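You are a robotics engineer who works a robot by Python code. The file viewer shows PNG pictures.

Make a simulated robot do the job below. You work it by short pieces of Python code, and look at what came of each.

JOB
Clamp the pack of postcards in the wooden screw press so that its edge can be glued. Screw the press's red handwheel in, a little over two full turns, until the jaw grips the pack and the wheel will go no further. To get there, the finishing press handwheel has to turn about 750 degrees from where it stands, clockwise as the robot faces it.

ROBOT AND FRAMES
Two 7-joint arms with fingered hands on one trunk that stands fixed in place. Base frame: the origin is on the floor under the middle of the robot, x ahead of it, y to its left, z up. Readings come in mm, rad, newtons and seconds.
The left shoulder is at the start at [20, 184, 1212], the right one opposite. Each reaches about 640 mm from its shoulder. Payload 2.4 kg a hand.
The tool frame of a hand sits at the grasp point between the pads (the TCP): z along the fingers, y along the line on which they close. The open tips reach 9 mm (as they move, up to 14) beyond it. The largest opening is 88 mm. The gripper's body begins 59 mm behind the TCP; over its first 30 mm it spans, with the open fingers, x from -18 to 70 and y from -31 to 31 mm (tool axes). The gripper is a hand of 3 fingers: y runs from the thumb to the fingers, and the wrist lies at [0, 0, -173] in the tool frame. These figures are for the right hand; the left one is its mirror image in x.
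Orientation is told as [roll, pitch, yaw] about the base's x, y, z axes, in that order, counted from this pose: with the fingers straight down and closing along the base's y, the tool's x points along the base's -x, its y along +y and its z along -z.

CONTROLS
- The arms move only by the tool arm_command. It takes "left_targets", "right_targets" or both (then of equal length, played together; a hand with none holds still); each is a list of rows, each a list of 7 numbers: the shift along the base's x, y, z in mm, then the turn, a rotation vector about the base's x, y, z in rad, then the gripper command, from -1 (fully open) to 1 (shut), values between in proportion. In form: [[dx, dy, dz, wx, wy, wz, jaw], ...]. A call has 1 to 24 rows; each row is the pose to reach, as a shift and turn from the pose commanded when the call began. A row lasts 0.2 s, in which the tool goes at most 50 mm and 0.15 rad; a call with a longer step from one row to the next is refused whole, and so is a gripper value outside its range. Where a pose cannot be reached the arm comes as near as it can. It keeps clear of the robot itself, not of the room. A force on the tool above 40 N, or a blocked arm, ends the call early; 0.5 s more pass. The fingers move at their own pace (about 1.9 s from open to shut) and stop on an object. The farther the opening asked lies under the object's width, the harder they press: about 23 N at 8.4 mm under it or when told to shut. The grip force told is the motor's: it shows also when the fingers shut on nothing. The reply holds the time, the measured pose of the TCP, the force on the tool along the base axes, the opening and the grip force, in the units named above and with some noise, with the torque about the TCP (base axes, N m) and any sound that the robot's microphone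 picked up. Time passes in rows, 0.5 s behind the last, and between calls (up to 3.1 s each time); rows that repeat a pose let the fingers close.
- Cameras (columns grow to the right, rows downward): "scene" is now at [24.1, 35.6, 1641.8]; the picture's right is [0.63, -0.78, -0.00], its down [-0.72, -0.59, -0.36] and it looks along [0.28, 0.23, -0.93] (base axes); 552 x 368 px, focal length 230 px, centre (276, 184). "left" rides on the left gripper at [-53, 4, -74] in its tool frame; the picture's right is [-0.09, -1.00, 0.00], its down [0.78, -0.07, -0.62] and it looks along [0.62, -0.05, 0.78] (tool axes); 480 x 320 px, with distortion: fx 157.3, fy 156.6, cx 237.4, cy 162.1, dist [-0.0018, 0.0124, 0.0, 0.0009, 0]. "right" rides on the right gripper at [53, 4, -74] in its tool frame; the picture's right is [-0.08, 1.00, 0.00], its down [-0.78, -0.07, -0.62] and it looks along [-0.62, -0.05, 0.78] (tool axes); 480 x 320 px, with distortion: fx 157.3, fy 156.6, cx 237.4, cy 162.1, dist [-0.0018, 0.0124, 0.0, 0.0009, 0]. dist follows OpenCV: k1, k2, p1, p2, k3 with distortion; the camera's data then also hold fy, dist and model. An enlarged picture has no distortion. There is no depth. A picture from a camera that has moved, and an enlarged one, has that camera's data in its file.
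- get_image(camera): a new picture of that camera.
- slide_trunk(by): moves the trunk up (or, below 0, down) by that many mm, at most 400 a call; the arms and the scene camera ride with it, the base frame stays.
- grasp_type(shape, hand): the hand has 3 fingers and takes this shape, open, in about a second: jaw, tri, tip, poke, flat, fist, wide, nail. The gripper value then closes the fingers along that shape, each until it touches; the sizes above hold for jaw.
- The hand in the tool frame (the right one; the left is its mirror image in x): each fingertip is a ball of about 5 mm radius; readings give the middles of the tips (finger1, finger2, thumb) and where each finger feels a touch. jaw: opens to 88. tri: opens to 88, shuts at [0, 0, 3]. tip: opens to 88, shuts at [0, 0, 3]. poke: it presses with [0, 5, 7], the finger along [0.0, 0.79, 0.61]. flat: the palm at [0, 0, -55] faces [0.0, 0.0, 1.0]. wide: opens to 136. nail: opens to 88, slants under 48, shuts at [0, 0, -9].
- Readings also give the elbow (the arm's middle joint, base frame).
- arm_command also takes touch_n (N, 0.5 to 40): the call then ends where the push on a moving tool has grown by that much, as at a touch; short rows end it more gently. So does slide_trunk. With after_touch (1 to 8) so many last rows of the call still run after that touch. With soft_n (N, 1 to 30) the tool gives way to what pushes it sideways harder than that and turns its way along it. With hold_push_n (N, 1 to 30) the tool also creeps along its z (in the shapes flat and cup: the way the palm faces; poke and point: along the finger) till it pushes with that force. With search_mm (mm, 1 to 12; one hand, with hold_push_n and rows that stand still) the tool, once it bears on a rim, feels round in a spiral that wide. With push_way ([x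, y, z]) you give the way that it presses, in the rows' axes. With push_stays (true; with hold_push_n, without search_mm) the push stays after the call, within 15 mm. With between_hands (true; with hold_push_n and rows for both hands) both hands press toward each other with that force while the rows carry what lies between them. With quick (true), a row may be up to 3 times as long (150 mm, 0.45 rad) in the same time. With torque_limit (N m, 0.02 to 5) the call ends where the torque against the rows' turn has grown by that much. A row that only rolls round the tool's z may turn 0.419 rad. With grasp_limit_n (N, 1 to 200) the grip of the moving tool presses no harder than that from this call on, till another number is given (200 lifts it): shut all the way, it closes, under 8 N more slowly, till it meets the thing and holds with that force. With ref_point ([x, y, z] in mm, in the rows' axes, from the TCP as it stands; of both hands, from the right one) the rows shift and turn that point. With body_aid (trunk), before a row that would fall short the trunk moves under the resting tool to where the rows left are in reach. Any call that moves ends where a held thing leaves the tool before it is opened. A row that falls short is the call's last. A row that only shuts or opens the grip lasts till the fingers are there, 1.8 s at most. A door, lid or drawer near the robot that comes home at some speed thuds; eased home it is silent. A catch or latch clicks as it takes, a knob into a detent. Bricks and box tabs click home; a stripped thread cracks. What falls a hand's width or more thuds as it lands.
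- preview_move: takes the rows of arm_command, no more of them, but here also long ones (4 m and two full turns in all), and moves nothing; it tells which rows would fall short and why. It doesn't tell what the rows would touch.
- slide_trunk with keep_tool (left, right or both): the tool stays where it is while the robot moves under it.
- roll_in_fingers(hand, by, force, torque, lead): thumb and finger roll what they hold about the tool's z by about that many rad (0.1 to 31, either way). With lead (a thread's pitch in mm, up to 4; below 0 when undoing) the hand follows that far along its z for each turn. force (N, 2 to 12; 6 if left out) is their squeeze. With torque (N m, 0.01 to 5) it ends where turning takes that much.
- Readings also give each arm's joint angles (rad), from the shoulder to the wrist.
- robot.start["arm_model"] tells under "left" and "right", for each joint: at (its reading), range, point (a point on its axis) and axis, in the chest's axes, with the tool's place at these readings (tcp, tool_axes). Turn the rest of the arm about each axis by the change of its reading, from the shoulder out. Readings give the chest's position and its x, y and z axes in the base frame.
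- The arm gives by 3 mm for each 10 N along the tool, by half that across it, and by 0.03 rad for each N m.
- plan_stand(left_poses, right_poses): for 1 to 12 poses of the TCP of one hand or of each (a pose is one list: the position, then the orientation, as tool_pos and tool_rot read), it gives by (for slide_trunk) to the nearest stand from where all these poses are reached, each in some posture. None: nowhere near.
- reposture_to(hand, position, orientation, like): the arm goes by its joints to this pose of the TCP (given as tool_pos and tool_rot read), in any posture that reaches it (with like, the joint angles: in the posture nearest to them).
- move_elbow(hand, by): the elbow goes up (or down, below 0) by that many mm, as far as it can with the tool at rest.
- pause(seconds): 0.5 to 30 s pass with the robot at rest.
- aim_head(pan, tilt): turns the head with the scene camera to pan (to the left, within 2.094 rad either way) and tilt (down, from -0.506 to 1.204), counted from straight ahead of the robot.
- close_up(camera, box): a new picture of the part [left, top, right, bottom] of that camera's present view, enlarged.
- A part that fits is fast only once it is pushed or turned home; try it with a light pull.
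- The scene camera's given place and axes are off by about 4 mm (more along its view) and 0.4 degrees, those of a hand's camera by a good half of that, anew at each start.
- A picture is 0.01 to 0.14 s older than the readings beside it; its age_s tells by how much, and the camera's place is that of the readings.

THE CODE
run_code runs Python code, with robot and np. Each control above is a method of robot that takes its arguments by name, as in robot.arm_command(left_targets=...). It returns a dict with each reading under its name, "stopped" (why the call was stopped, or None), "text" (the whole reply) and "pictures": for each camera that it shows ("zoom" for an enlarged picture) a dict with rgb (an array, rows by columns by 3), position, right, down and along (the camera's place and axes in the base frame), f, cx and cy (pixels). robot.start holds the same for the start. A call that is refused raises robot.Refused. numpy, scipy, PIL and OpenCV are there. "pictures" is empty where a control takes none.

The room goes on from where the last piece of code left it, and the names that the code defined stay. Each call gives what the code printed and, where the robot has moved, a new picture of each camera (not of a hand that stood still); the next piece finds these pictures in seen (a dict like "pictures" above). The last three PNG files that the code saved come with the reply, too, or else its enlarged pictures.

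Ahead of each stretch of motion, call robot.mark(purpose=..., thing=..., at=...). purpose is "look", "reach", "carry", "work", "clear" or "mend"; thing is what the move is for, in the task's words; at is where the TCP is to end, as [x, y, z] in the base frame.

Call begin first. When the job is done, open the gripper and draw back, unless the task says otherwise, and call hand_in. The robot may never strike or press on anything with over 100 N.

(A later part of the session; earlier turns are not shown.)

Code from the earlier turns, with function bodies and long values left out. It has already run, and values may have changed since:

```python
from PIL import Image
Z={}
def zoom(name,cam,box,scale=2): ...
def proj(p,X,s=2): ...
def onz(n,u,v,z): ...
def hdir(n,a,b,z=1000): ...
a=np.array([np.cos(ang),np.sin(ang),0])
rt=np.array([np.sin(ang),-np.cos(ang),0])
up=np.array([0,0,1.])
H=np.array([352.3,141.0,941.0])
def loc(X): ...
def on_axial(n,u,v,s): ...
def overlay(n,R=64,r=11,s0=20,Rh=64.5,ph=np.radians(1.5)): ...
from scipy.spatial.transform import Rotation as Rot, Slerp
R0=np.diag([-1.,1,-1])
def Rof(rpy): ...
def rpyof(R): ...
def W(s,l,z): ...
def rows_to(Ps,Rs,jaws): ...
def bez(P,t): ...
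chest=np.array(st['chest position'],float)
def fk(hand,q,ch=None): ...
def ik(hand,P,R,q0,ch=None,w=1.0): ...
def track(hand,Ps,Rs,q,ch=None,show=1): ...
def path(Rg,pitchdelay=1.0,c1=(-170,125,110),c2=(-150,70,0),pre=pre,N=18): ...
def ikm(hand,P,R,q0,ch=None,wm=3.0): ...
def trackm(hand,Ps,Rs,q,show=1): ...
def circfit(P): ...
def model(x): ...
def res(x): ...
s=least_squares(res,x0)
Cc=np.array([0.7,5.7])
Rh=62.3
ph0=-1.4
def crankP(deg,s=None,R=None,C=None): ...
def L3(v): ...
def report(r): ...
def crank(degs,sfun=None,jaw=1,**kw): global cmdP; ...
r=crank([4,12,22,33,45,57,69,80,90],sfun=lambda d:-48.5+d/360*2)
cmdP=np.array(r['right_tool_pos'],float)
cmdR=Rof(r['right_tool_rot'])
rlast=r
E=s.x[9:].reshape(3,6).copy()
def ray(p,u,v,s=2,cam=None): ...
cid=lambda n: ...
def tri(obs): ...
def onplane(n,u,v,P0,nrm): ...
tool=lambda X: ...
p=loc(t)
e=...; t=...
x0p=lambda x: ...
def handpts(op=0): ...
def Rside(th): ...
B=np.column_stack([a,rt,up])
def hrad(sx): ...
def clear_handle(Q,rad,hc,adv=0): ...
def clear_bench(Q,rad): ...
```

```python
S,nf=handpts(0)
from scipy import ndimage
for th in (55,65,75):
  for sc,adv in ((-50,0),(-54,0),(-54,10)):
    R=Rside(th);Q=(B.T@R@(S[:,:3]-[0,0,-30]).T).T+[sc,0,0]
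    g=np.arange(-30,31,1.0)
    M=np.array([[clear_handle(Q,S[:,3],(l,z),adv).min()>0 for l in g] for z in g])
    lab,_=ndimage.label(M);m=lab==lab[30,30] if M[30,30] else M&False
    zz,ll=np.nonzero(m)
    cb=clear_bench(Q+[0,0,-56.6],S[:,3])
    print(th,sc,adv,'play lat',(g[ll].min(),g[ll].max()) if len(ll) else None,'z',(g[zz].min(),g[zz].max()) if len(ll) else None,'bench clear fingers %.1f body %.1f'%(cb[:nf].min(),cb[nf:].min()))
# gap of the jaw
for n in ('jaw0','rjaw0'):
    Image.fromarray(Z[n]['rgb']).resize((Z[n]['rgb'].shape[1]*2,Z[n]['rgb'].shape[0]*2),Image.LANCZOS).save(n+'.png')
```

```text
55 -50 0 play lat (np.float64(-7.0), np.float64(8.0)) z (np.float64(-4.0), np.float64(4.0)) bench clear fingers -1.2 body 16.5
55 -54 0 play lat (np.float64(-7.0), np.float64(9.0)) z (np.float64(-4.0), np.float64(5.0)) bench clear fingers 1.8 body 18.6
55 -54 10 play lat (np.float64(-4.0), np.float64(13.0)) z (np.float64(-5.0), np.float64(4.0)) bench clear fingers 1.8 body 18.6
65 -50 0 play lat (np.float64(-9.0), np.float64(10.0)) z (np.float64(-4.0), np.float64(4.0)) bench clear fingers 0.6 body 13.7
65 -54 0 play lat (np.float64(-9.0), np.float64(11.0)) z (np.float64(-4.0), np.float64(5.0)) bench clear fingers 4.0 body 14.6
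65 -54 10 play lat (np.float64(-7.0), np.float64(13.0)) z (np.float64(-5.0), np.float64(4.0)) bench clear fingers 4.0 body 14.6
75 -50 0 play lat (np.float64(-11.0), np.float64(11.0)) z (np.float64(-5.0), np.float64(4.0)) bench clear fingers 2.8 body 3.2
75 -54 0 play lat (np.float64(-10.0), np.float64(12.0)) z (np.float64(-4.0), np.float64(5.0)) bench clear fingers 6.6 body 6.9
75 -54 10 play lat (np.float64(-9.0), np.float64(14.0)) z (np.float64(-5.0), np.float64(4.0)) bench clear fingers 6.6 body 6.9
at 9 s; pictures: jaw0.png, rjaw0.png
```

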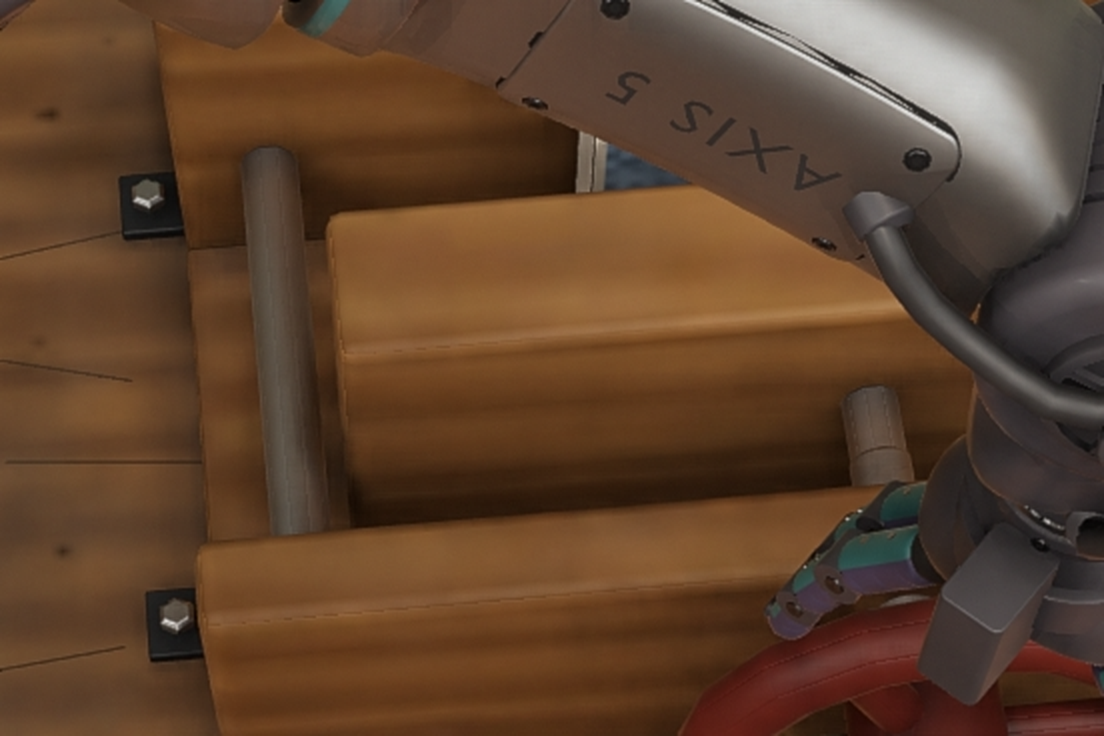

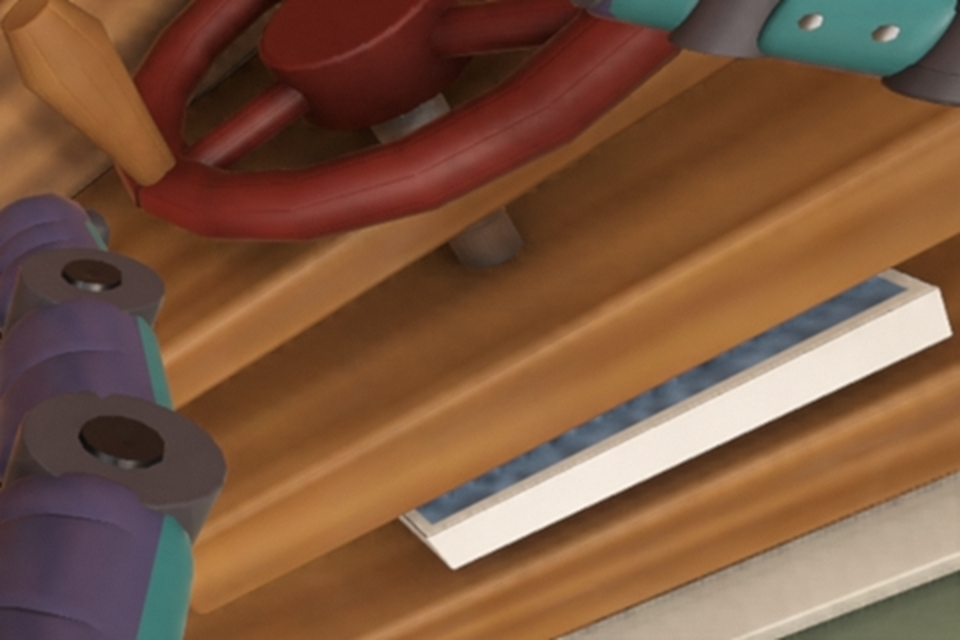

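```python
TH=68;Rs_=Rside(TH);SC=-56.0;KOFF=np.array([0,0,-30.5])
ph0=-1.4
def ringK(deg,sc=None):
    t=np.radians(ph0-deg);return W(SC if sc is None else sc,Cc[0]+Rh*np.cos(t),Cc[1]+Rh*np.sin(t))
def ringP(deg,sc=None): return ringK(deg,sc)-Rs_@KOFF
K0=cmdP+cmdR@KOFF;k0=loc(K0);k1=loc(ringK(12.2));print(k0,k1)
N=24;i=np.arange(1,N+1)
from scipy.interpolate import PchipInterpolator as PC
ax=PC([0,1,4,7,12,16,19,22,24],[k0[0],k0[0]-6,-113,-124,-119,-104,-79,-60,k1[0]])(i)
la=PC([0,3,15,24],[k0[1],k0[1],k1[1],k1[1]])(i)
zz=PC([0,4,15,24],[k0[2],k0[2]-1,k1[2],k1[2]])(i)
w=np.array([0,.15,.45,.8,1,1,1,1,1,1,1,1,1,1,.95,.75,.45,.15,0,0,0,0,0,0]);er=np.clip(np.cumsum(w)/w.sum(),0,1)
sl=Slerp([0,1],Rot.from_matrix([cmdR,Rs_]))
Rs=[sl(t).as_matrix() for t in er]
Ps=[W(*k)-R@KOFF for k,R in zip(zip(ax,la,zz),Rs)]
ops=np.interp(i,[0,7,13,20,23],[0,0,24,24,0]);jaws=1-2*ops/88
for n,(P,R,Rp,Pp,o) in enumerate(zip(Ps,Rs,[cmdR]+Rs[:-1],[cmdP]+Ps[:-1],ops)):
    S,nf=handpts(o);Q=(B.T@((R@S[:,:3].T).T+P-H).T).T
    print(n+1,loc(P),'step %.0f %.3f'%(np.linalg.norm(P-Pp),Rot.from_matrix(R@Rp.T).magnitude()),'handle %.1f bench %.1f'%(clear_handle(Q,S[:,3],k1[1:]).min(),clear_bench(Q,S[:,3]).min()),round(o))
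rows=rows_to(Ps,Rs,jaws)
print(robot.preview_move(right_targets=rows)['text'])
P2=Ps[2::3]+[ringP(d) for d in range(30,420,30)];R2=Rs[2::3]+[Rs_]*13
print(robot.preview_move(right_targets=rows_to(P2,R2,[1]*len(P2)))['text'])
q=track('right',Ps,Rs,np.array(rlast['right_joint angles']),show=4)
track('right',P2[8:],R2[8:],q,show=2)
```

```text
[-79.1  47.  -37.5] [-56.   61.3  -8.9]
1 [-54.6  47.1 -38.2] step 6 0.000 handle 10.2 bench 31.9 0
2 [-63.8  46.8 -38.8] step 9 0.021 handle 11.0 bench 36.0 0
3 [-74.5  45.8 -39.8] step 11 0.062 handle 14.7 bench 42.7 0
4 [-82.8  44.3 -41.2] step 8 0.110 handle 18.3 bench 48.9 0
5 [-88.5  42.7 -42.1] step 6 0.138 handle 20.9 bench 54.2 0
6 [-93.4  41.4 -41.6] step 5 0.138 handle 22.7 bench 58.3 0
7 [-96.1  40.3 -39.7] step 3 0.138 handle 23.0 bench 61.2 0
8 [-97.1  39.5 -36.9] step 3 0.138 handle 22.7 bench 62.3 4
9 [-97.8  38.8 -33.3] step 4 0.138 handle 22.2 bench 63.5 8
10 [-98.4  38.1 -29.3] step 4 0.138 handle 21.7 bench 64.8 12
11 [-98.8  37.5 -25. ] step 4 0.138 handle 21.6 bench 66.1 16
12 [-99.1  36.9 -20.8] step 4 0.138 handle 22.1 bench 67.5 20
13 [-98.8  36.2 -17. ] step 4 0.138 handle 22.8 bench 68.4 24
14 [-97.4  35.4 -13.7] step 4 0.138 handle 22.0 bench 69.2 24
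15 [-94.9  34.4 -11.5] step 3 0.131 handle 20.7 bench 68.5 24
16 [-91.4  33.5 -10.1] step 4 0.103 handle 18.7 bench 66.7 24
17 [-85.1  33.1  -9.2] step 6 0.062 handle 15.9 bench 61.8 24
18 [-76.1  33.   -8.9] step 9 0.021 handle 13.5 bench 54.5 24
19 [-67.6  33.   -8.9] step 9 0.000 handle 11.4 bench 48.0 24
20 [-60.1  33.   -8.9] step 7 0.000 handle 9.8 bench 42.7 24
21 [-53.2  33.   -8.9] step 7 0.000 handle 7.8 bench 40.2 16
22 [-48.6  33.   -8.9] step 5 0.000 handle 6.2 bench 39.7 8
23 [-45.9  33.   -8.9] step 3 0.000 handle 4.1 bench 40.6 0
24 [-44.6  33.   -8.9] step 1 0.000 handle 4.0 bench 40.1 0
right hand would fall short: row 18, 19, 20, 21, 22, 23, 24 (row 18: the arm is stretched; short by 8.0 mm and 0.017 rad; the last pose is in reach with the trunk moved by -150.0 mm; with body_aid the robot looks for a place from which the rows are in reach)
right fingertips at the last pose, as now bent (base frame): [[335.0, 87.0, 935.0], [349.0, 93.0, 936.0], [342.0, 89.0, 928.0]]
right hand would fall short: row 6, 7, 8, 9, 10, 11, 12, 13, 19, 20, 21 (row 6: the arm is stretched; short by 4.0 mm and 0.035 rad; the last pose is in reach with the trunk moved by -150.0 mm; with body_aid the robot looks for a place from which the rows are in reach)
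right fingertips at the last pose, as now bent (base frame): [[329.0, 92.0, 917.0], [344.0, 98.0, 918.0], [337.0, 94.0, 910.0]]
4 [ 1.32 -0.15  0.25  1.53 -0.73  1.44 -1.78] 0.0 elbow [ 243. -141. 1128.] wrist [216. -82. 915.] 369
8 [ 1.48 -0.1   0.17  1.58 -1.09  1.21 -1.14] 0.0 elbow [ 255. -154. 1164.] wrist [ 256. -114.  945.] 362
12 [ 1.5  -0.15  0.05  1.33 -1.53  1.28 -0.29] 0.0 elbow [ 255. -146. 1169.] wrist [ 317. -124.  957.] 395
16 [ 1.24 -0.18 -0.03  0.67 -1.76  1.61  0.5 ] 0.0 elbow [ 235. -140. 1110.] wrist [ 372. -109.  938.] 451
20 [ 1.05 -0.2   0.07  0.23 -1.86  1.61  0.83] 14.3 elbow [ 211. -134. 1072.] wrist [386. -89. 943.] 463
24 [ 1.06 -0.2   0.26  0.23 -2.04  1.55  0.86] 22.6 elbow [ 212. -130. 1075.] wrist [388. -81. 949.] 463
2 [ 0.96 -0.23  0.33  0.23 -2.13  1.45  0.79] 32.2 elbow [ 196. -120. 1059.] wrist [359. -62. 919.] 463
4 [ 0.9  -0.32  0.5   0.23 -2.29  1.36  0.77] 18.5 elbow [ 181.  -96. 1055.] wrist [329. -15. 910.] 463
6 [ 1.18 -0.27  0.6   0.74 -2.24  1.18  0.63] 0.0 elbow [ 223. -105. 1106.] wrist [325.  14. 948.] 448
8 [ 1.43 -0.14  0.65  1.04 -2.21  1.15  0.63] 0.0 elbow [ 250. -134. 1157.] wrist [ 348.   -9. 1001.] 426
10 [ 1.37 -0.1   0.59  0.77 -2.27  1.37  0.77] 0.0 elbow [ 248. -145. 1143.] wrist [ 392.  -53. 1000.] 446
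12 [ 1.07 -0.17  0.56  0.23 -2.34  1.54  0.9 ] 17.6 elbow [ 215. -130. 1080.] wrist [394. -80. 958.] 463
at 9 s; pictures: scene
```

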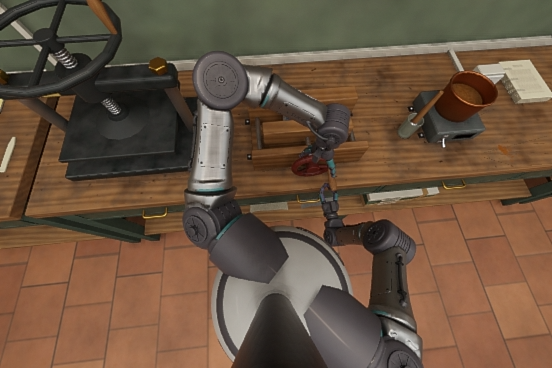

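```python
rp=[[*map(float,ringP(d)),*map(float,rpyof(Rs_))] for d in range(0,360,30)]
lp=[[*map(float,rlast['left_tool_pos']),*map(float,rlast['left_tool_rot'])]]
try: print(robot.plan_stand(right_poses=rp)['text'])
except Exception as ex: print(ex)
try: print(robot.plan_stand(left_poses=lp*12,right_poses=rp)['text'])
except Exception as ex: print(ex)
ql=np.array(rlast['left_joint angles']);qr=np.array(rlast['right_joint angles'])
for dz in np.arange(-10,-141,-10):
    ch=chest+[0,0,dz]
    ql,el=ik('left',np.array(lp[0][:3]),R0,ql,ch);qr,er_=ik('right',cmdP,cmdR,qr,ch)
print(ql.round(2),el,fk('left',ql,ch)[2][3].round(),qr.round(2),er_,fk('right',qr,ch)[2][3].round())
q=track('right',Ps,Rs,qr,ch,show=4)
track('right',P2[8:],R2[8:],q,ch,show=2)
```

```text
by: None
by: None
[ 2.53  0.52  1.05  1.66  2.37  1.57 -0.64] 0.0005352594455182006 [ 157.  284. 1244.] [ 1.81 -0.13  0.48  1.97 -0.48  1.47 -2.02] 0.0004766480632315987 [ 255. -139. 1105.]
4 [ 1.87 -0.04  0.43  2.13 -0.61  1.42 -1.89] 0.0 elbow [ 256. -163. 1118.] wrist [216. -82. 915.] 269
8 [ 2.    0.12  0.39  2.09 -1.06  0.99 -1.21] 0.0 elbow [ 248. -202. 1150.] wrist [ 256. -114.  945.] 276
12 [ 2.03  0.08  0.31  1.83 -1.68  1.06 -0.21] 0.0 elbow [ 246. -193. 1156.] wrist [ 317. -124.  957.] 323
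16 [ 1.87 -0.03  0.28  1.42 -1.93  1.43  0.45] 0.0 elbow [ 257. -169. 1118.] wrist [ 372. -109.  938.] 383
20 [ 1.75 -0.1   0.3   1.13 -1.93  1.5   0.67] 0.0 elbow [ 259. -151. 1090.] wrist [401. -84. 932.] 417
24 [ 1.7  -0.14  0.3   1.   -1.93  1.51  0.75] 0.0 elbow [ 258. -143. 1077.] wrist [412. -73. 932.] 429
2 [ 1.59 -0.19  0.31  0.98 -1.91  1.45  0.66] 0.0 elbow [ 254. -129. 1050.] wrist [390. -51. 892.] 431
4 [ 1.66 -0.28  0.39  1.19 -1.83  1.29  0.52] 0.0 elbow [ 249. -108. 1067.] wrist [346.  -7. 894.] 410
6 [ 1.88 -0.28  0.51  1.43 -1.74  1.2   0.49] 0.0 elbow [ 243. -104. 1118.] wrist [325.  14. 948.] 382
8 [ 2.04 -0.2   0.52  1.47 -1.78  1.26  0.63] 0.0 elbow [ 238. -124. 1157.] wrist [ 348.   -9. 1001.] 377
10 [ 1.97 -0.12  0.41  1.29 -1.89  1.41  0.76] 0.0 elbow [ 248. -145. 1142.] wrist [ 392.  -53. 1000.] 399
12 [ 1.74 -0.11  0.34  1.03 -1.95  1.49  0.77] 0.0 elbow [ 258. -148. 1087.] wrist [413. -74. 945.] 426
at 9 s; pictures: scene
```

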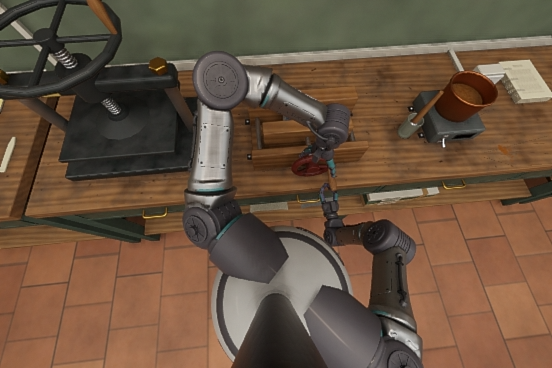

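```python
print(np.round(rp[0],3))
for d,p in zip(range(0,360,30),rp):
    print(d,robot.plan_stand(right_poses=[p])['text'])
print(robot.plan_stand(right_poses=rp[:6])['text'])
```

```text
[3.45319e+02 8.49430e+01 9.45178e+02 1.57100e+00 0.00000e+00 4.01000e-01]
0 by: -300.0
30 by: -200.0
60 by: -200.0
90 by: -200.0
120 by: -200.0
150 by: -100.0
180 by: -200.0
210 by: -400.0
240 by: -100.0
270 by: -100.0
300 by: -100.0
330 by: -200.0
by: None
at 9 s; pictures: scene
```

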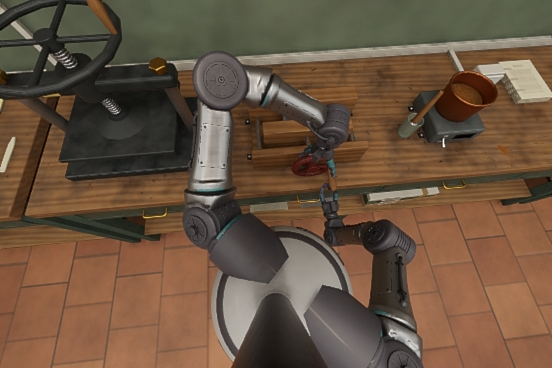

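```python
robot.mark(purpose='mend',thing="the red handwheel's crank handle",at=[float(x) for x in cmdP])
r=robot.slide_trunk(by=-150,keep_tool='both')
print(r['text']);rlast=r
print(loc(r['right_tool_pos']),loc(cmdP))
```

```text
time_s: 12.2
left_tool_pos: [304.2, 118.5, 1090.9]
left_tool_rot: [0.0, 0.001, 0.001]
left_force: [-0.9, -0.9, -0.1]
left_wrist_torque: [-0.04, 0.0, 0.0]
left_opening: 88.0
left_gripper_force: 0.1
left_shape: jaw
left_fingertips: [[-7.9, 48.7, 3.5], [7.1, 48.8, 3.8], [0.3, -50.2, 3.1]]
left_joint angles: [2.546, 0.504, 1.063, 1.62, 2.386, 1.613, -0.663]
left_elbow: [155.8, 276.1, 1236.7]
right_tool_pos: [350.3, 73.4, 904.1]
right_tool_rot: [-0.406, -1.568, 1.189]
right_force: [0.1, 0.0, 0.1]
right_wrist_torque: [-0.01, -0.02, 0.02]
right_opening: 0.1
right_gripper_force: 13.7
right_shape: jaw
right_fingertips: [[7.8, -2.3, 2.1], [-8.0, -2.1, 2.3], [-0.2, 4.4, -0.1]]
right_joint angles: [1.855, -0.127, 0.504, 2.0, -0.459, 1.459, -2.021]
right_elbow: [252.9, -137.9, 1106.1]
trunk travel left (down, up): [-274.0, 556.0]
chest position: [0.1, -0.0, 1060.3]
chest axes: [[1.0, 0.0, -0.0002], [0.0, 1.0, -0.0001], [0.0002, 0.0001, 1.0]]
head pan, tilt: [0.682, 1.201]
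[-49.2  46.4 -36.9] [-48.6  47.1 -37.6]
at 12 s; pictures: scene, right
```

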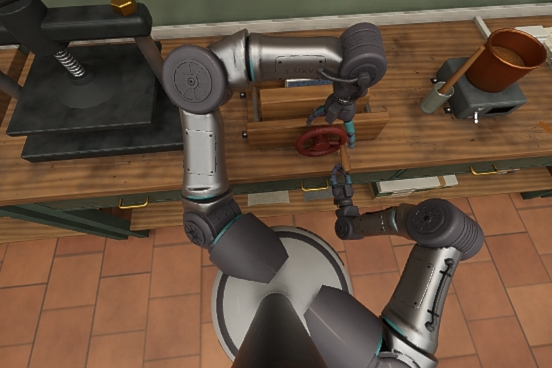

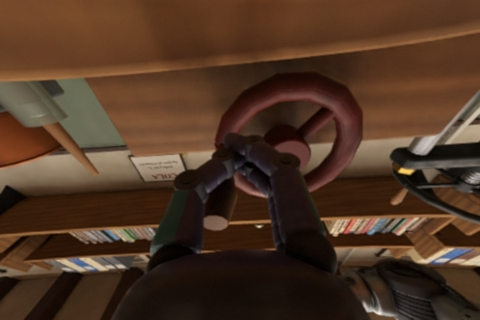

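```python
cmdP=np.array(r['right_tool_pos'],float);cmdR=Rof(r['right_tool_rot'])
KOFF=np.array([0,0.5,-31.0])
K0=cmdP+cmdR@KOFF;k0=loc(K0);k1=loc(ringK(12.2));print(k0,k1)
N=23;i=np.arange(1,N+1)
ax=PC([0,1,4,7,12,16,19,21,23],[k0[0],k0[0]-6,-110,-119,-114,-99,-73,-60,k1[0]])(i)
la=PC([0,3,15,24],[k0[1],k0[1],k1[1],k1[1]])(i)
zz=PC([0,4,15,24],[k0[2],k0[2]-1,k1[2],k1[2]])(i)
w=np.array([0.1,.3,.6,.9,1,1,1,1,1,1,1,1,1,1,.85,.6,.3,.1,0,0,0,0,0]);er=np.clip(np.cumsum(w)/w.sum(),0,1)
sl=Slerp([0,1],Rot.from_matrix([cmdR,Rs_]))
Rs=[sl(t).as_matrix() for t in er]
Ps=[W(*k)-R@KOFF for k,R in zip(zip(ax,la,zz),Rs)]
ops=np.interp(i,[0,5,11,20,23],[0,0,24,24,0]);jaws=1-2*ops/88
for n,(P,R,Rp,Pp,o) in enumerate(zip(Ps,Rs,[cmdR]+Rs[:-1],[cmdP]+Ps[:-1],ops)):
    S,nf=handpts(o);Q=(B.T@((R@S[:,:3].T).T+P-H).T).T
    print(n+1,loc(P),'step %.0f %.3f'%(np.linalg.norm(P-Pp),Rot.from_matrix(R@Rp.T).magnitude()),'handle %.1f bench %.1f'%(clear_handle(Q,S[:,3],k1[1:]).min(),clear_bench(Q,S[:,3]).min()),round(o))
rows=rows_to(Ps,Rs,jaws)
print(robot.preview_move(right_targets=rows)['text'])
P2=Ps[1::3]+[ringP(d) for d in range(30,420,30)];R2=Rs[1::3]+[Rs_]*13
print(robot.preview_move(right_targets=rows_to(P2,R2,[1]*len(P2)))['text'])
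Z['s_low0']=robot.close_up(camera='scene',box=[235,65,400,175])['pictures']['zoom']
```

```text
[-80.2  45.8 -36.8] [-56.   61.3  -8.9]
1 [-55.2  46.2 -37.7] step 6 0.014 handle 9.9 bench 32.6 0
2 [-63.4  45.5 -38.6] step 8 0.041 handle 11.5 bench 36.0 0
3 [-72.5  44.2 -39.9] step 9 0.082 handle 15.1 bench 41.5 0
4 [-79.4  42.4 -41.5] step 7 0.124 handle 18.7 bench 46.5 0
5 [-84.3  40.7 -42.4] step 5 0.137 handle 21.1 bench 50.9 0
6 [-88.6  39.5 -41.7] step 4 0.137 handle 23.0 bench 53.4 4
7 [-91.1  38.5 -39.9] step 3 0.137 handle 23.5 bench 55.0 8
8 [-92.2  37.7 -37. ] step 3 0.137 handle 23.0 bench 56.0 12
9 [-93.   37.1 -33.4] step 4 0.137 handle 22.3 bench 57.1 16
10 [-93.7  36.6 -29.4] step 4 0.137 handle 21.7 bench 58.3 20
11 [-94.2  36.1 -25.1] step 4 0.137 handle 21.7 bench 59.7 24
12 [-94.6  35.6 -20.8] step 4 0.137 handle 21.1 bench 62.7 24
13 [-94.4  35.1 -16.9] step 4 0.137 handle 20.7 bench 65.0 24
14 [-93.   34.3 -13.5] step 4 0.137 handle 19.9 bench 65.7 24
15 [-90.4  33.6 -11.4] step 3 0.117 handle 18.5 bench 65.1 24
16 [-86.6  32.9 -10.2] step 4 0.082 handle 16.4 bench 62.7 24
17 [-79.7  32.6  -9.6] step 7 0.041 handle 14.2 bench 57.1 24
18 [-70.2  32.6  -9.4] step 10 0.014 handle 11.8 bench 49.6 24
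19 [-61.4  32.6  -9.4] step 9 0.000 handle 9.7 bench 43.2 24
20 [-53.8  32.6  -9.4] step 8 0.000 handle 9.3 bench 38.3 24
21 [-48.4  32.6  -9.4] step 5 0.000 handle 7.7 bench 37.2 16
22 [-45.6  32.6  -9.4] step 3 0.000 handle 6.2 bench 38.0 8
23 [-44.4  32.6  -9.4] step 1 0.000 handle 4.3 bench 39.5 0
every row is in reach
right fingertips at the last pose, as now bent (base frame): [[336.0, 86.0, 930.0], [350.0, 92.0, 930.0], [344.0, 88.0, 936.0]]
every row is in reach
right fingertips at the last pose, as now bent (base frame): [[331.0, 91.0, 912.0], [345.0, 98.0, 912.0], [339.0, 93.0, 918.0]]
at 16 s; pictures: scene, 063_zoom.png
```

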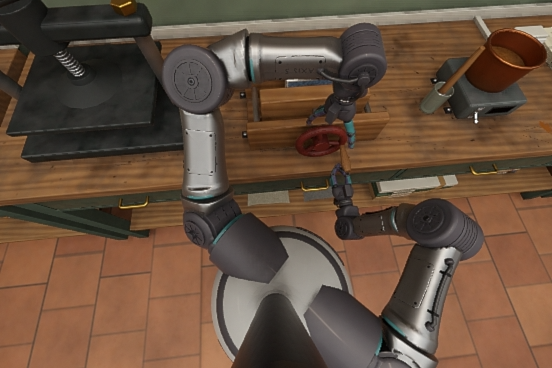

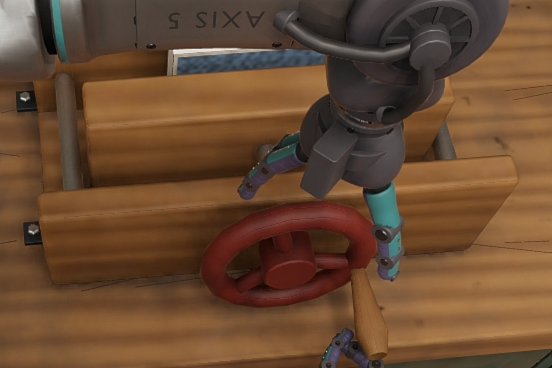

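```python
def report(r):
    P=np.array(r['right_tool_pos'],float);R=Rof(r['right_tool_rot']);p=loc(P+R@KOFF)
    d=p[1:]-Cc;th=np.arctan2(d[1],d[0]);F=L3(r.get('right_mean force',r['right_force']))
    er=np.array([np.cos(th),np.sin(th)]);et=np.array([np.sin(th),-np.cos(th)])
    print('stopped',r['stopped'],'| ring',p,'cmd',loc(cmdP+cmdR@KOFF),'turn mod360',round((ph0-np.degrees(th))%360,1),'rad',round(np.linalg.norm(d),1))
    print('F',F.round(1),'radial %.1f tangential(cw) %.1f'%(F[1:]@er,F[1:]@et),'T',L3(r['right_wrist_torque']).round(2),'rot',L3(Rot.from_matrix(R@Rs_.T).as_rotvec()).round(3))
    print('\n'.join(l for l in r['text'].split('\n') if not l.startswith(('left','head','trunk','chest axes'))))
robot.mark(purpose='mend',thing="the red handwheel's crank handle",at=[float(x) for x in Ps[-1]])
r=robot.arm_command(right_targets=rows+[rows[-1]],grasp_limit_n=200)
cmdP=Ps[-1].copy();cmdR=Rs_.copy();report(r)
zoom('s7','scene',[290,125,410,205])
zoom('l7','left',[220,0,400,120])
```

```text
stopped None | ring [-54.8  61.5 -10.8] cmd [-56.   61.3  -8.9] turn mod360 13.8 rad 63.0
F [-0.4 -1.1  0. ] radial -1.0 tangential(cw) 0.3 T [-0.02 -0.01  0.  ] rot [ 0.004  0.002 -0.   ]
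time_s: 21.5
right_tool_pos: [345.0, 87.3, 929.8]
right_tool_rot: [1.575, 0.0, 0.401]
right_force: [-1.0, 0.5, 0.0]
right_wrist_torque: [-0.02, -0.01, 0.0]
right_opening: 0.1
right_gripper_force: 8.2
right_shape: jaw
right_fingertips: [[7.6, 3.9, 3.8], [-7.9, 4.5, 4.0], [-0.5, -4.9, 3.0]]
right_joint angles: [1.71, -0.096, 0.394, 1.009, -2.004, 1.464, 0.782]
right_elbow: [257.5, -154.1, 1068.6]
right joints allow a turn about the tool's z of: [2.269, -4.014]
chest position: [0.1, 1.1, 1060.8]
s7 {'position': array([  24.1,   35.7, 1491.8]), 'right': array([ 6.307e-01, -7.760e-01, -1.000e-04]), 'down': array([-0.7234, -0.5878, -0.3621]), 'along': array([ 0.2809,  0.2285, -0.9321]), 'f': 1056.1, 'cx': -64.4, 'cy': 271.4, 'age_s': 0.124, 'rgb': (368, 552, 3)}
l7 {'position': array([ 357.1,  122.9, 1165.8]), 'right': array([ 0.0872, -0.9962,  0.0015]), 'down': array([-0.7811, -0.0674,  0.6207]), 'along': array([-0.6183, -0.0552, -0.784 ]), 'f': 422.0, 'cx': 48.6, 'cy': 431.7, 'age_s': 0.101, 'rgb': (320, 480, 3)}
at 21 s; pictures: scene, right, s7.png, l7.png
```

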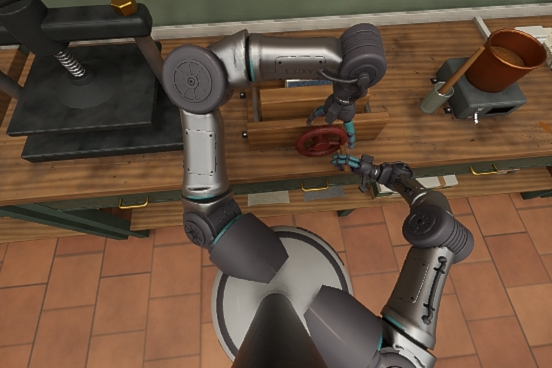

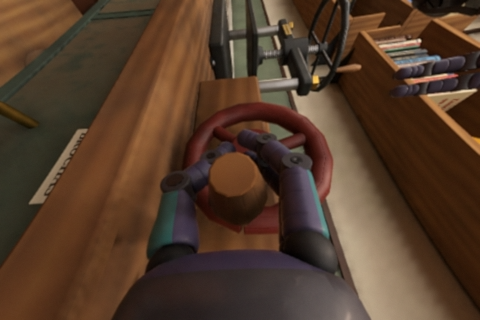

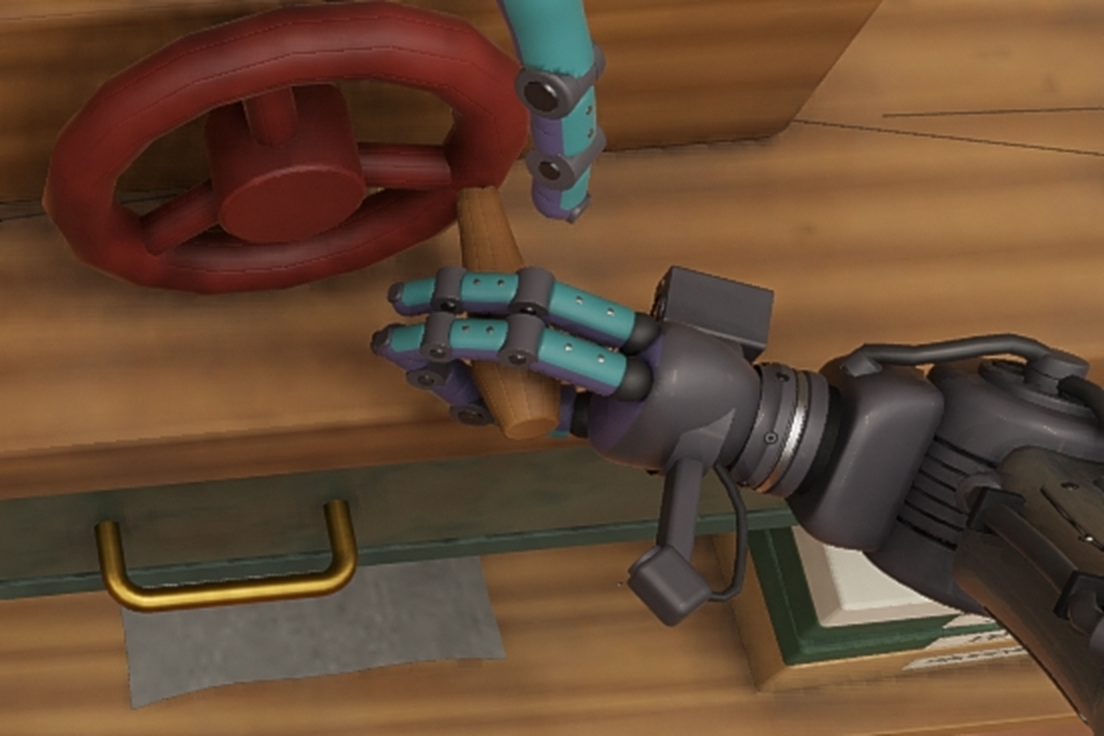

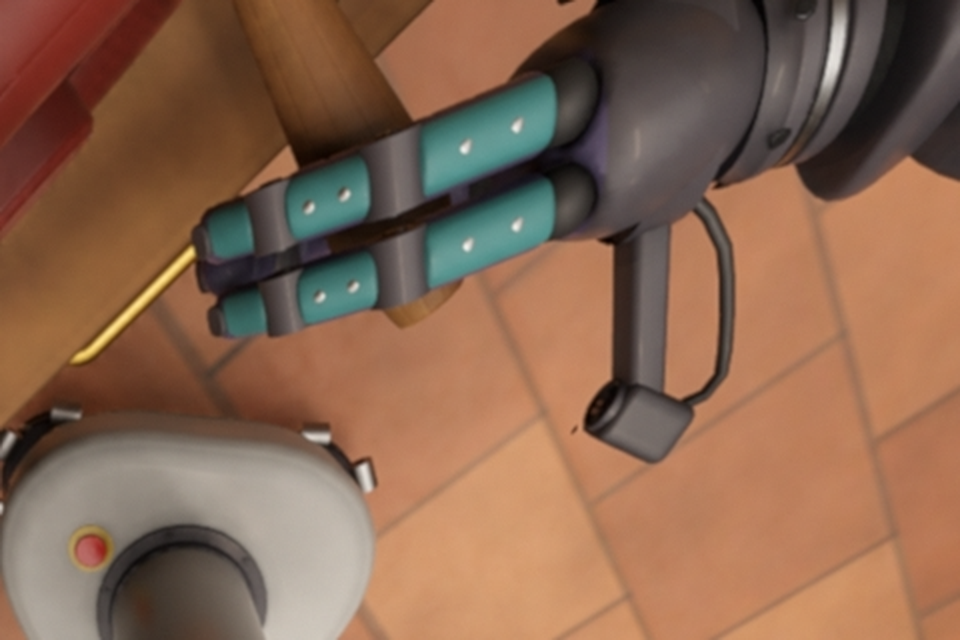

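```python
cmdP=cmdP+B@np.array([0.8,0.5,-1.0])
def crank(degs,jaw=1,sc=None,**kw):
    global cmdP,cmdR
    Ps=[ringP(d,sc) for d in degs]
    robot.mark(purpose='work',thing="the press's red handwheel",at=[float(x) for x in Ps[-1]])
    r=robot.arm_command(right_targets=rows_to(Ps,[Rs_]*len(Ps),[jaw]*len(Ps)),**kw)
    if r['stopped'] and 'measured' in r['text']:
        cmdP=np.array(r['right_tool_pos'],float);cmdR=Rof(r['right_tool_rot'])
    else: cmdP=Ps[-1].copy();cmdR=Rs_.copy()
    report(r);return r
r=crank([17,24,33,43,54,65,76,87,98,109,120])
zoom('s8','scene',[280,115,400,195])
```

```text
stopped None | ring [-58.9 -34.1 -51.6] cmd [-56.  -31.8 -47.5] turn mod360 119.9 rad 67.0
F [ -4.7  -1.3 -21.8] radial 19.3 tangential(cw) -10.2 T [ 1.15  0.36 -0.03] rot [0.029 0.006 0.001]
time_s: 24.2
right_tool_pos: [274.4, 152.0, 889.8]
right_tool_rot: [1.6, 0.005, 0.402]
right_force: [-4.2, -2.4, -21.8]
right_wrist_torque: [1.07, 0.56, -0.03]
right_opening: 0.1
right_gripper_force: 22.7
right_shape: jaw
right_fingertips: [[7.8, -16.2, -6.0], [-8.2, -14.9, -5.2], [-0.2, 16.7, -7.6]]
right_touch: [-, -, [-0.4, -13.8, -45.6]]
right_joint angles: [1.639, -0.222, 0.487, 1.213, -1.904, 1.241, 0.531]
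right_elbow: [253.0, -123.4, 1055.1]
right joints allow a turn about the tool's z of: [2.443, -3.84]
chest position: [0.5, 1.2, 1060.6]
s8 {'position': array([  24.7,   35.8, 1491.7]), 'right': array([ 6.307e-01, -7.760e-01, -4.000e-04]), 'down': array([-0.7235, -0.5879, -0.3617]), 'along': array([ 0.2805,  0.2284, -0.9323]), 'f': 1056.1, 'cx': -18.4, 'cy': 317.4, 'age_s': 0.122, 'rgb': (368, 552, 3)}
at 25 s; pictures: scene, right, s8.png
```

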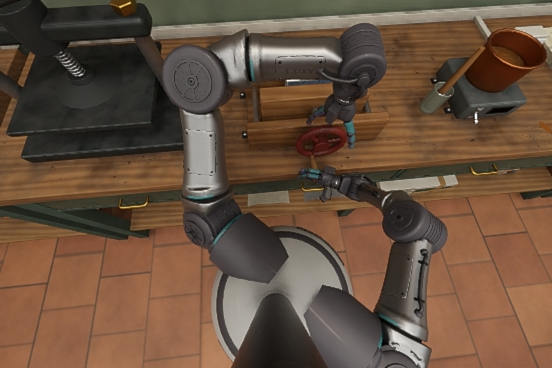

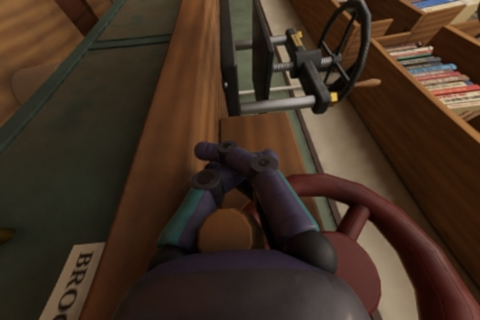

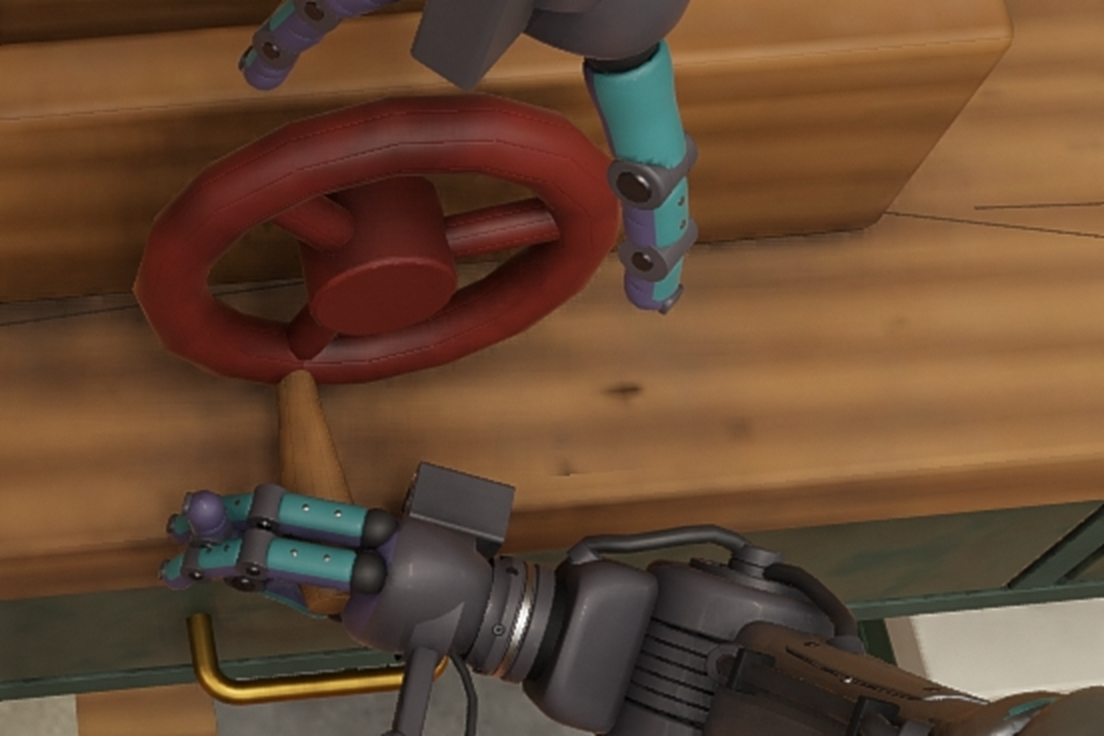

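```python
Pm=np.array(r['right_tool_pos'],float);Rm=Rof(r['right_tool_rot'])
zoom('r9','right',[160,160,320,280])
zoom('l9','left',[200,10,380,130])
base=loc(onplane('s8',298,378,W(3,0,0),a));print('base by scene',base,ph0-np.degrees(np.arctan2(base[2]-Cc[1],base[1]-Cc[0])),np.hypot(*(base[1:]-Cc)))
for d in (104,106,108,110,112):
    t=np.radians(ph0-d);tip=W(-77,Cc[0]+Rh*np.cos(t),Cc[1]+Rh*np.sin(t))
    tt_=Rm.T@(tip-Pm);ad=Rm.T@a;cr=tt_-ad*tt_[0]/ad[0]
    print(d,proj(Z['r9'],tip).round(),proj(Z['l9'],tip).round(),proj(Z['s8'],tip).round(),proj(Z['s8'],tip+80*a).round(),'cross',cr.round(1))
```

```text
r9 {'position': array([253.8,  64.4, 892.5]), 'right': array([0.0988, 0.0083, 0.995 ]), 'down': array([ 0.9597, -0.2652, -0.0931]), 'along': array([ 0.2631,  0.9642, -0.0342]), 'f': 418.9, 'cx': 233.3, 'cy': 5.5, 'age_s': 0.119, 'rgb': (320, 480, 3)}
l9 {'position': array([ 357.6,  123. , 1165.7]), 'right': array([ 0.0872, -0.9962,  0.0016]), 'down': array([-0.7808, -0.0673,  0.6211]), 'along': array([-0.6186, -0.0553, -0.7837]), 'f': 421.8, 'cx': 100.9, 'cy': 405.6, 'age_s': 0.118, 'rgb': (320, 480, 3)}
base by scene [  3.  -13.5 -55.8] 101.60142070822617 63.11806397537871
104 [419. 486.] [261. 440.] [344. 612.] [302. 383.] cross [  0.   -1.7 -50.8]
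106 [430. 437.] [256. 445.] [337. 612.] [296. 382.] cross [  0.   -1.1 -48.5]
108 [442. 391.] [251. 450.] [331. 612.] [290. 382.] cross [  0.   -0.5 -46.3]
110 [454. 348.] [246. 455.] [325. 611.] [284. 381.] cross [  0.    0.2 -44. ]
112 [467. 306.] [241. 460.] [319. 611.] [278. 381.] cross [  0.    0.9 -41.8]
at 26 s; pictures: r9.png, l9.png
```

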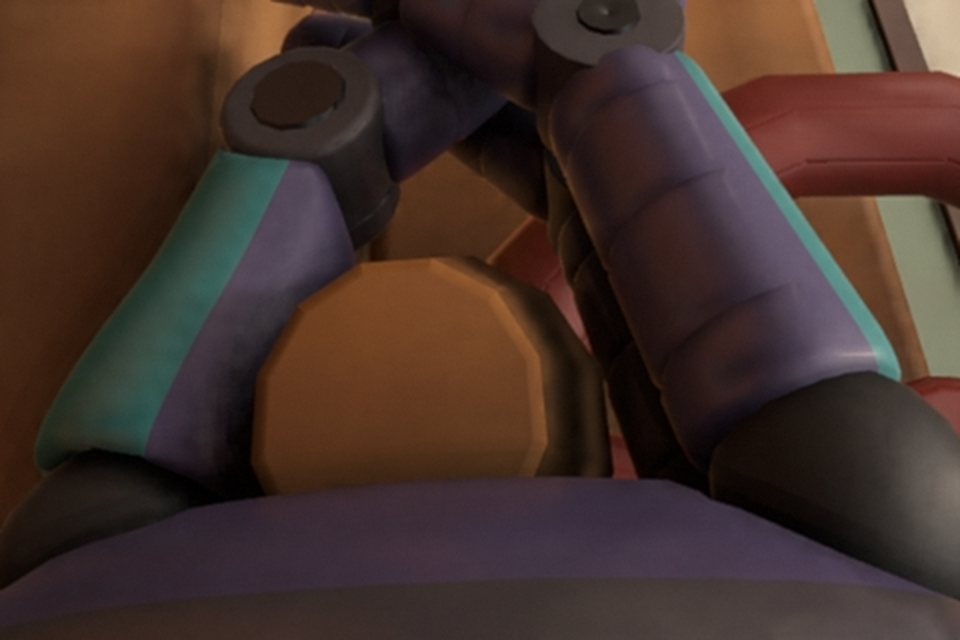

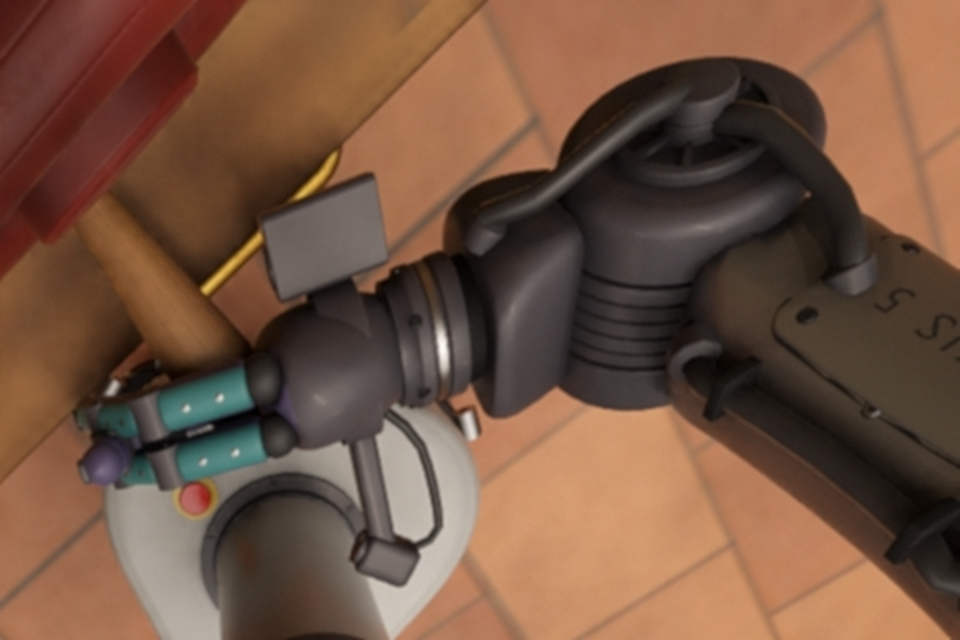

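```python
KOFF=np.array([0,-0.7,-43.0]);SC=-59.5
def ringK(deg,sc=None):
    t=np.radians(ph0-deg);b=max(0,-np.sin(t))**4
    return W((SC if sc is None else sc)-2.5*b,Cc[0]+Rh*np.cos(t),Cc[1]+Rh*np.sin(t)+1.0*b)
st_=np.array([5,8,11]+[13]*19+[11,7]);degs=110+np.cumsum(st_);print(degs)
print(robot.preview_move(right_targets=rows_to([ringP(d) for d in degs],[Rs_]*24,[1]*24))['text'])
r=crank(degs)
zoom('s10','scene',[280,115,400,195])
zoom('s11','scene',[235,65,400,175])
zoom('r10','right',[160,140,320,260])
```

```text
[115 123 134 147 160 173 186 199 212 225 238 251 264 277 290 303 316 329
 342 355 368 381 392 399]
every row is in reach
right fingertips at the last pose, as now bent (base frame): [[321.0, 96.0, 891.0], [335.0, 103.0, 892.0], [329.0, 98.0, 925.0]]
stopped None | ring [-60.1  46.7 -32.3] cmd [-59.9  48.1 -34.5] turn mod360 38.2 rad 59.7
F [-0.8  0.6  4.5] radial -2.4 tangential(cw) -3.8 T [-0.15 -0.01 -0.01] rot [0.    0.002 0.001]
time_s: 31.1
right_tool_pos: [326.0, 105.1, 909.5]
right_tool_rot: [1.572, -0.002, 0.402]
right_force: [-0.2, -1.0, 4.5]
right_wrist_torque: [-0.11, -0.1, -0.01]
right_opening: 0.1
right_gripper_force: 23.5
right_shape: jaw
right_fingertips: [[7.7, -17.7, -7.1], [-8.7, -15.7, -5.8], [-0.1, 18.3, -8.9]]
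right_touch: [-, [-6.6, 13.0, -43.2], [-2.5, -11.4, -42.8]]
right_joint angles: [1.677, -0.126, 0.422, 1.065, -1.998, 1.391, 0.707]
right_elbow: [257.5, -144.1, 1057.3]
right joints allow a turn about the tool's z of: [2.269, -4.014]
chest position: [-0.3, 0.3, 1058.7]
s10 {'position': array([  23.5,   35.5, 1488.5]), 'right': array([ 6.306e-01, -7.761e-01,  1.000e-04]), 'down': array([-0.7233, -0.5878, -0.3625]), 'along': array([ 0.2814,  0.2285, -0.932 ]), 'f': 1056.1, 'cx': -18.4, 'cy': 317.4, 'age_s': 0.115, 'rgb': (368, 552, 3)}
s11 {'position': array([  23.5,   35.5, 1488.5]), 'right': array([ 6.306e-01, -7.761e-01,  1.000e-04]), 'down': array([-0.7233, -0.5878, -0.3625]), 'along': array([ 0.2814,  0.2285, -0.932 ]), 'f': 768.1, 'cx': 137.2, 'cy': 398.1, 'age_s': 0.115, 'rgb': (368, 552, 3)}
r10 {'position': array([306. ,  17.4, 915. ]), 'right': array([0.0768, 0.0293, 0.9966]), 'down': array([ 0.9614, -0.267 , -0.0662]), 'along': array([ 0.2642,  0.9632, -0.0486]), 'f': 418.1, 'cx': 233.3, 'cy': 58.9, 'age_s': 0.127, 'rgb': (320, 480, 3)}
at 31 s; pictures: scene, right, s10.png, s11.png, r10.png
```

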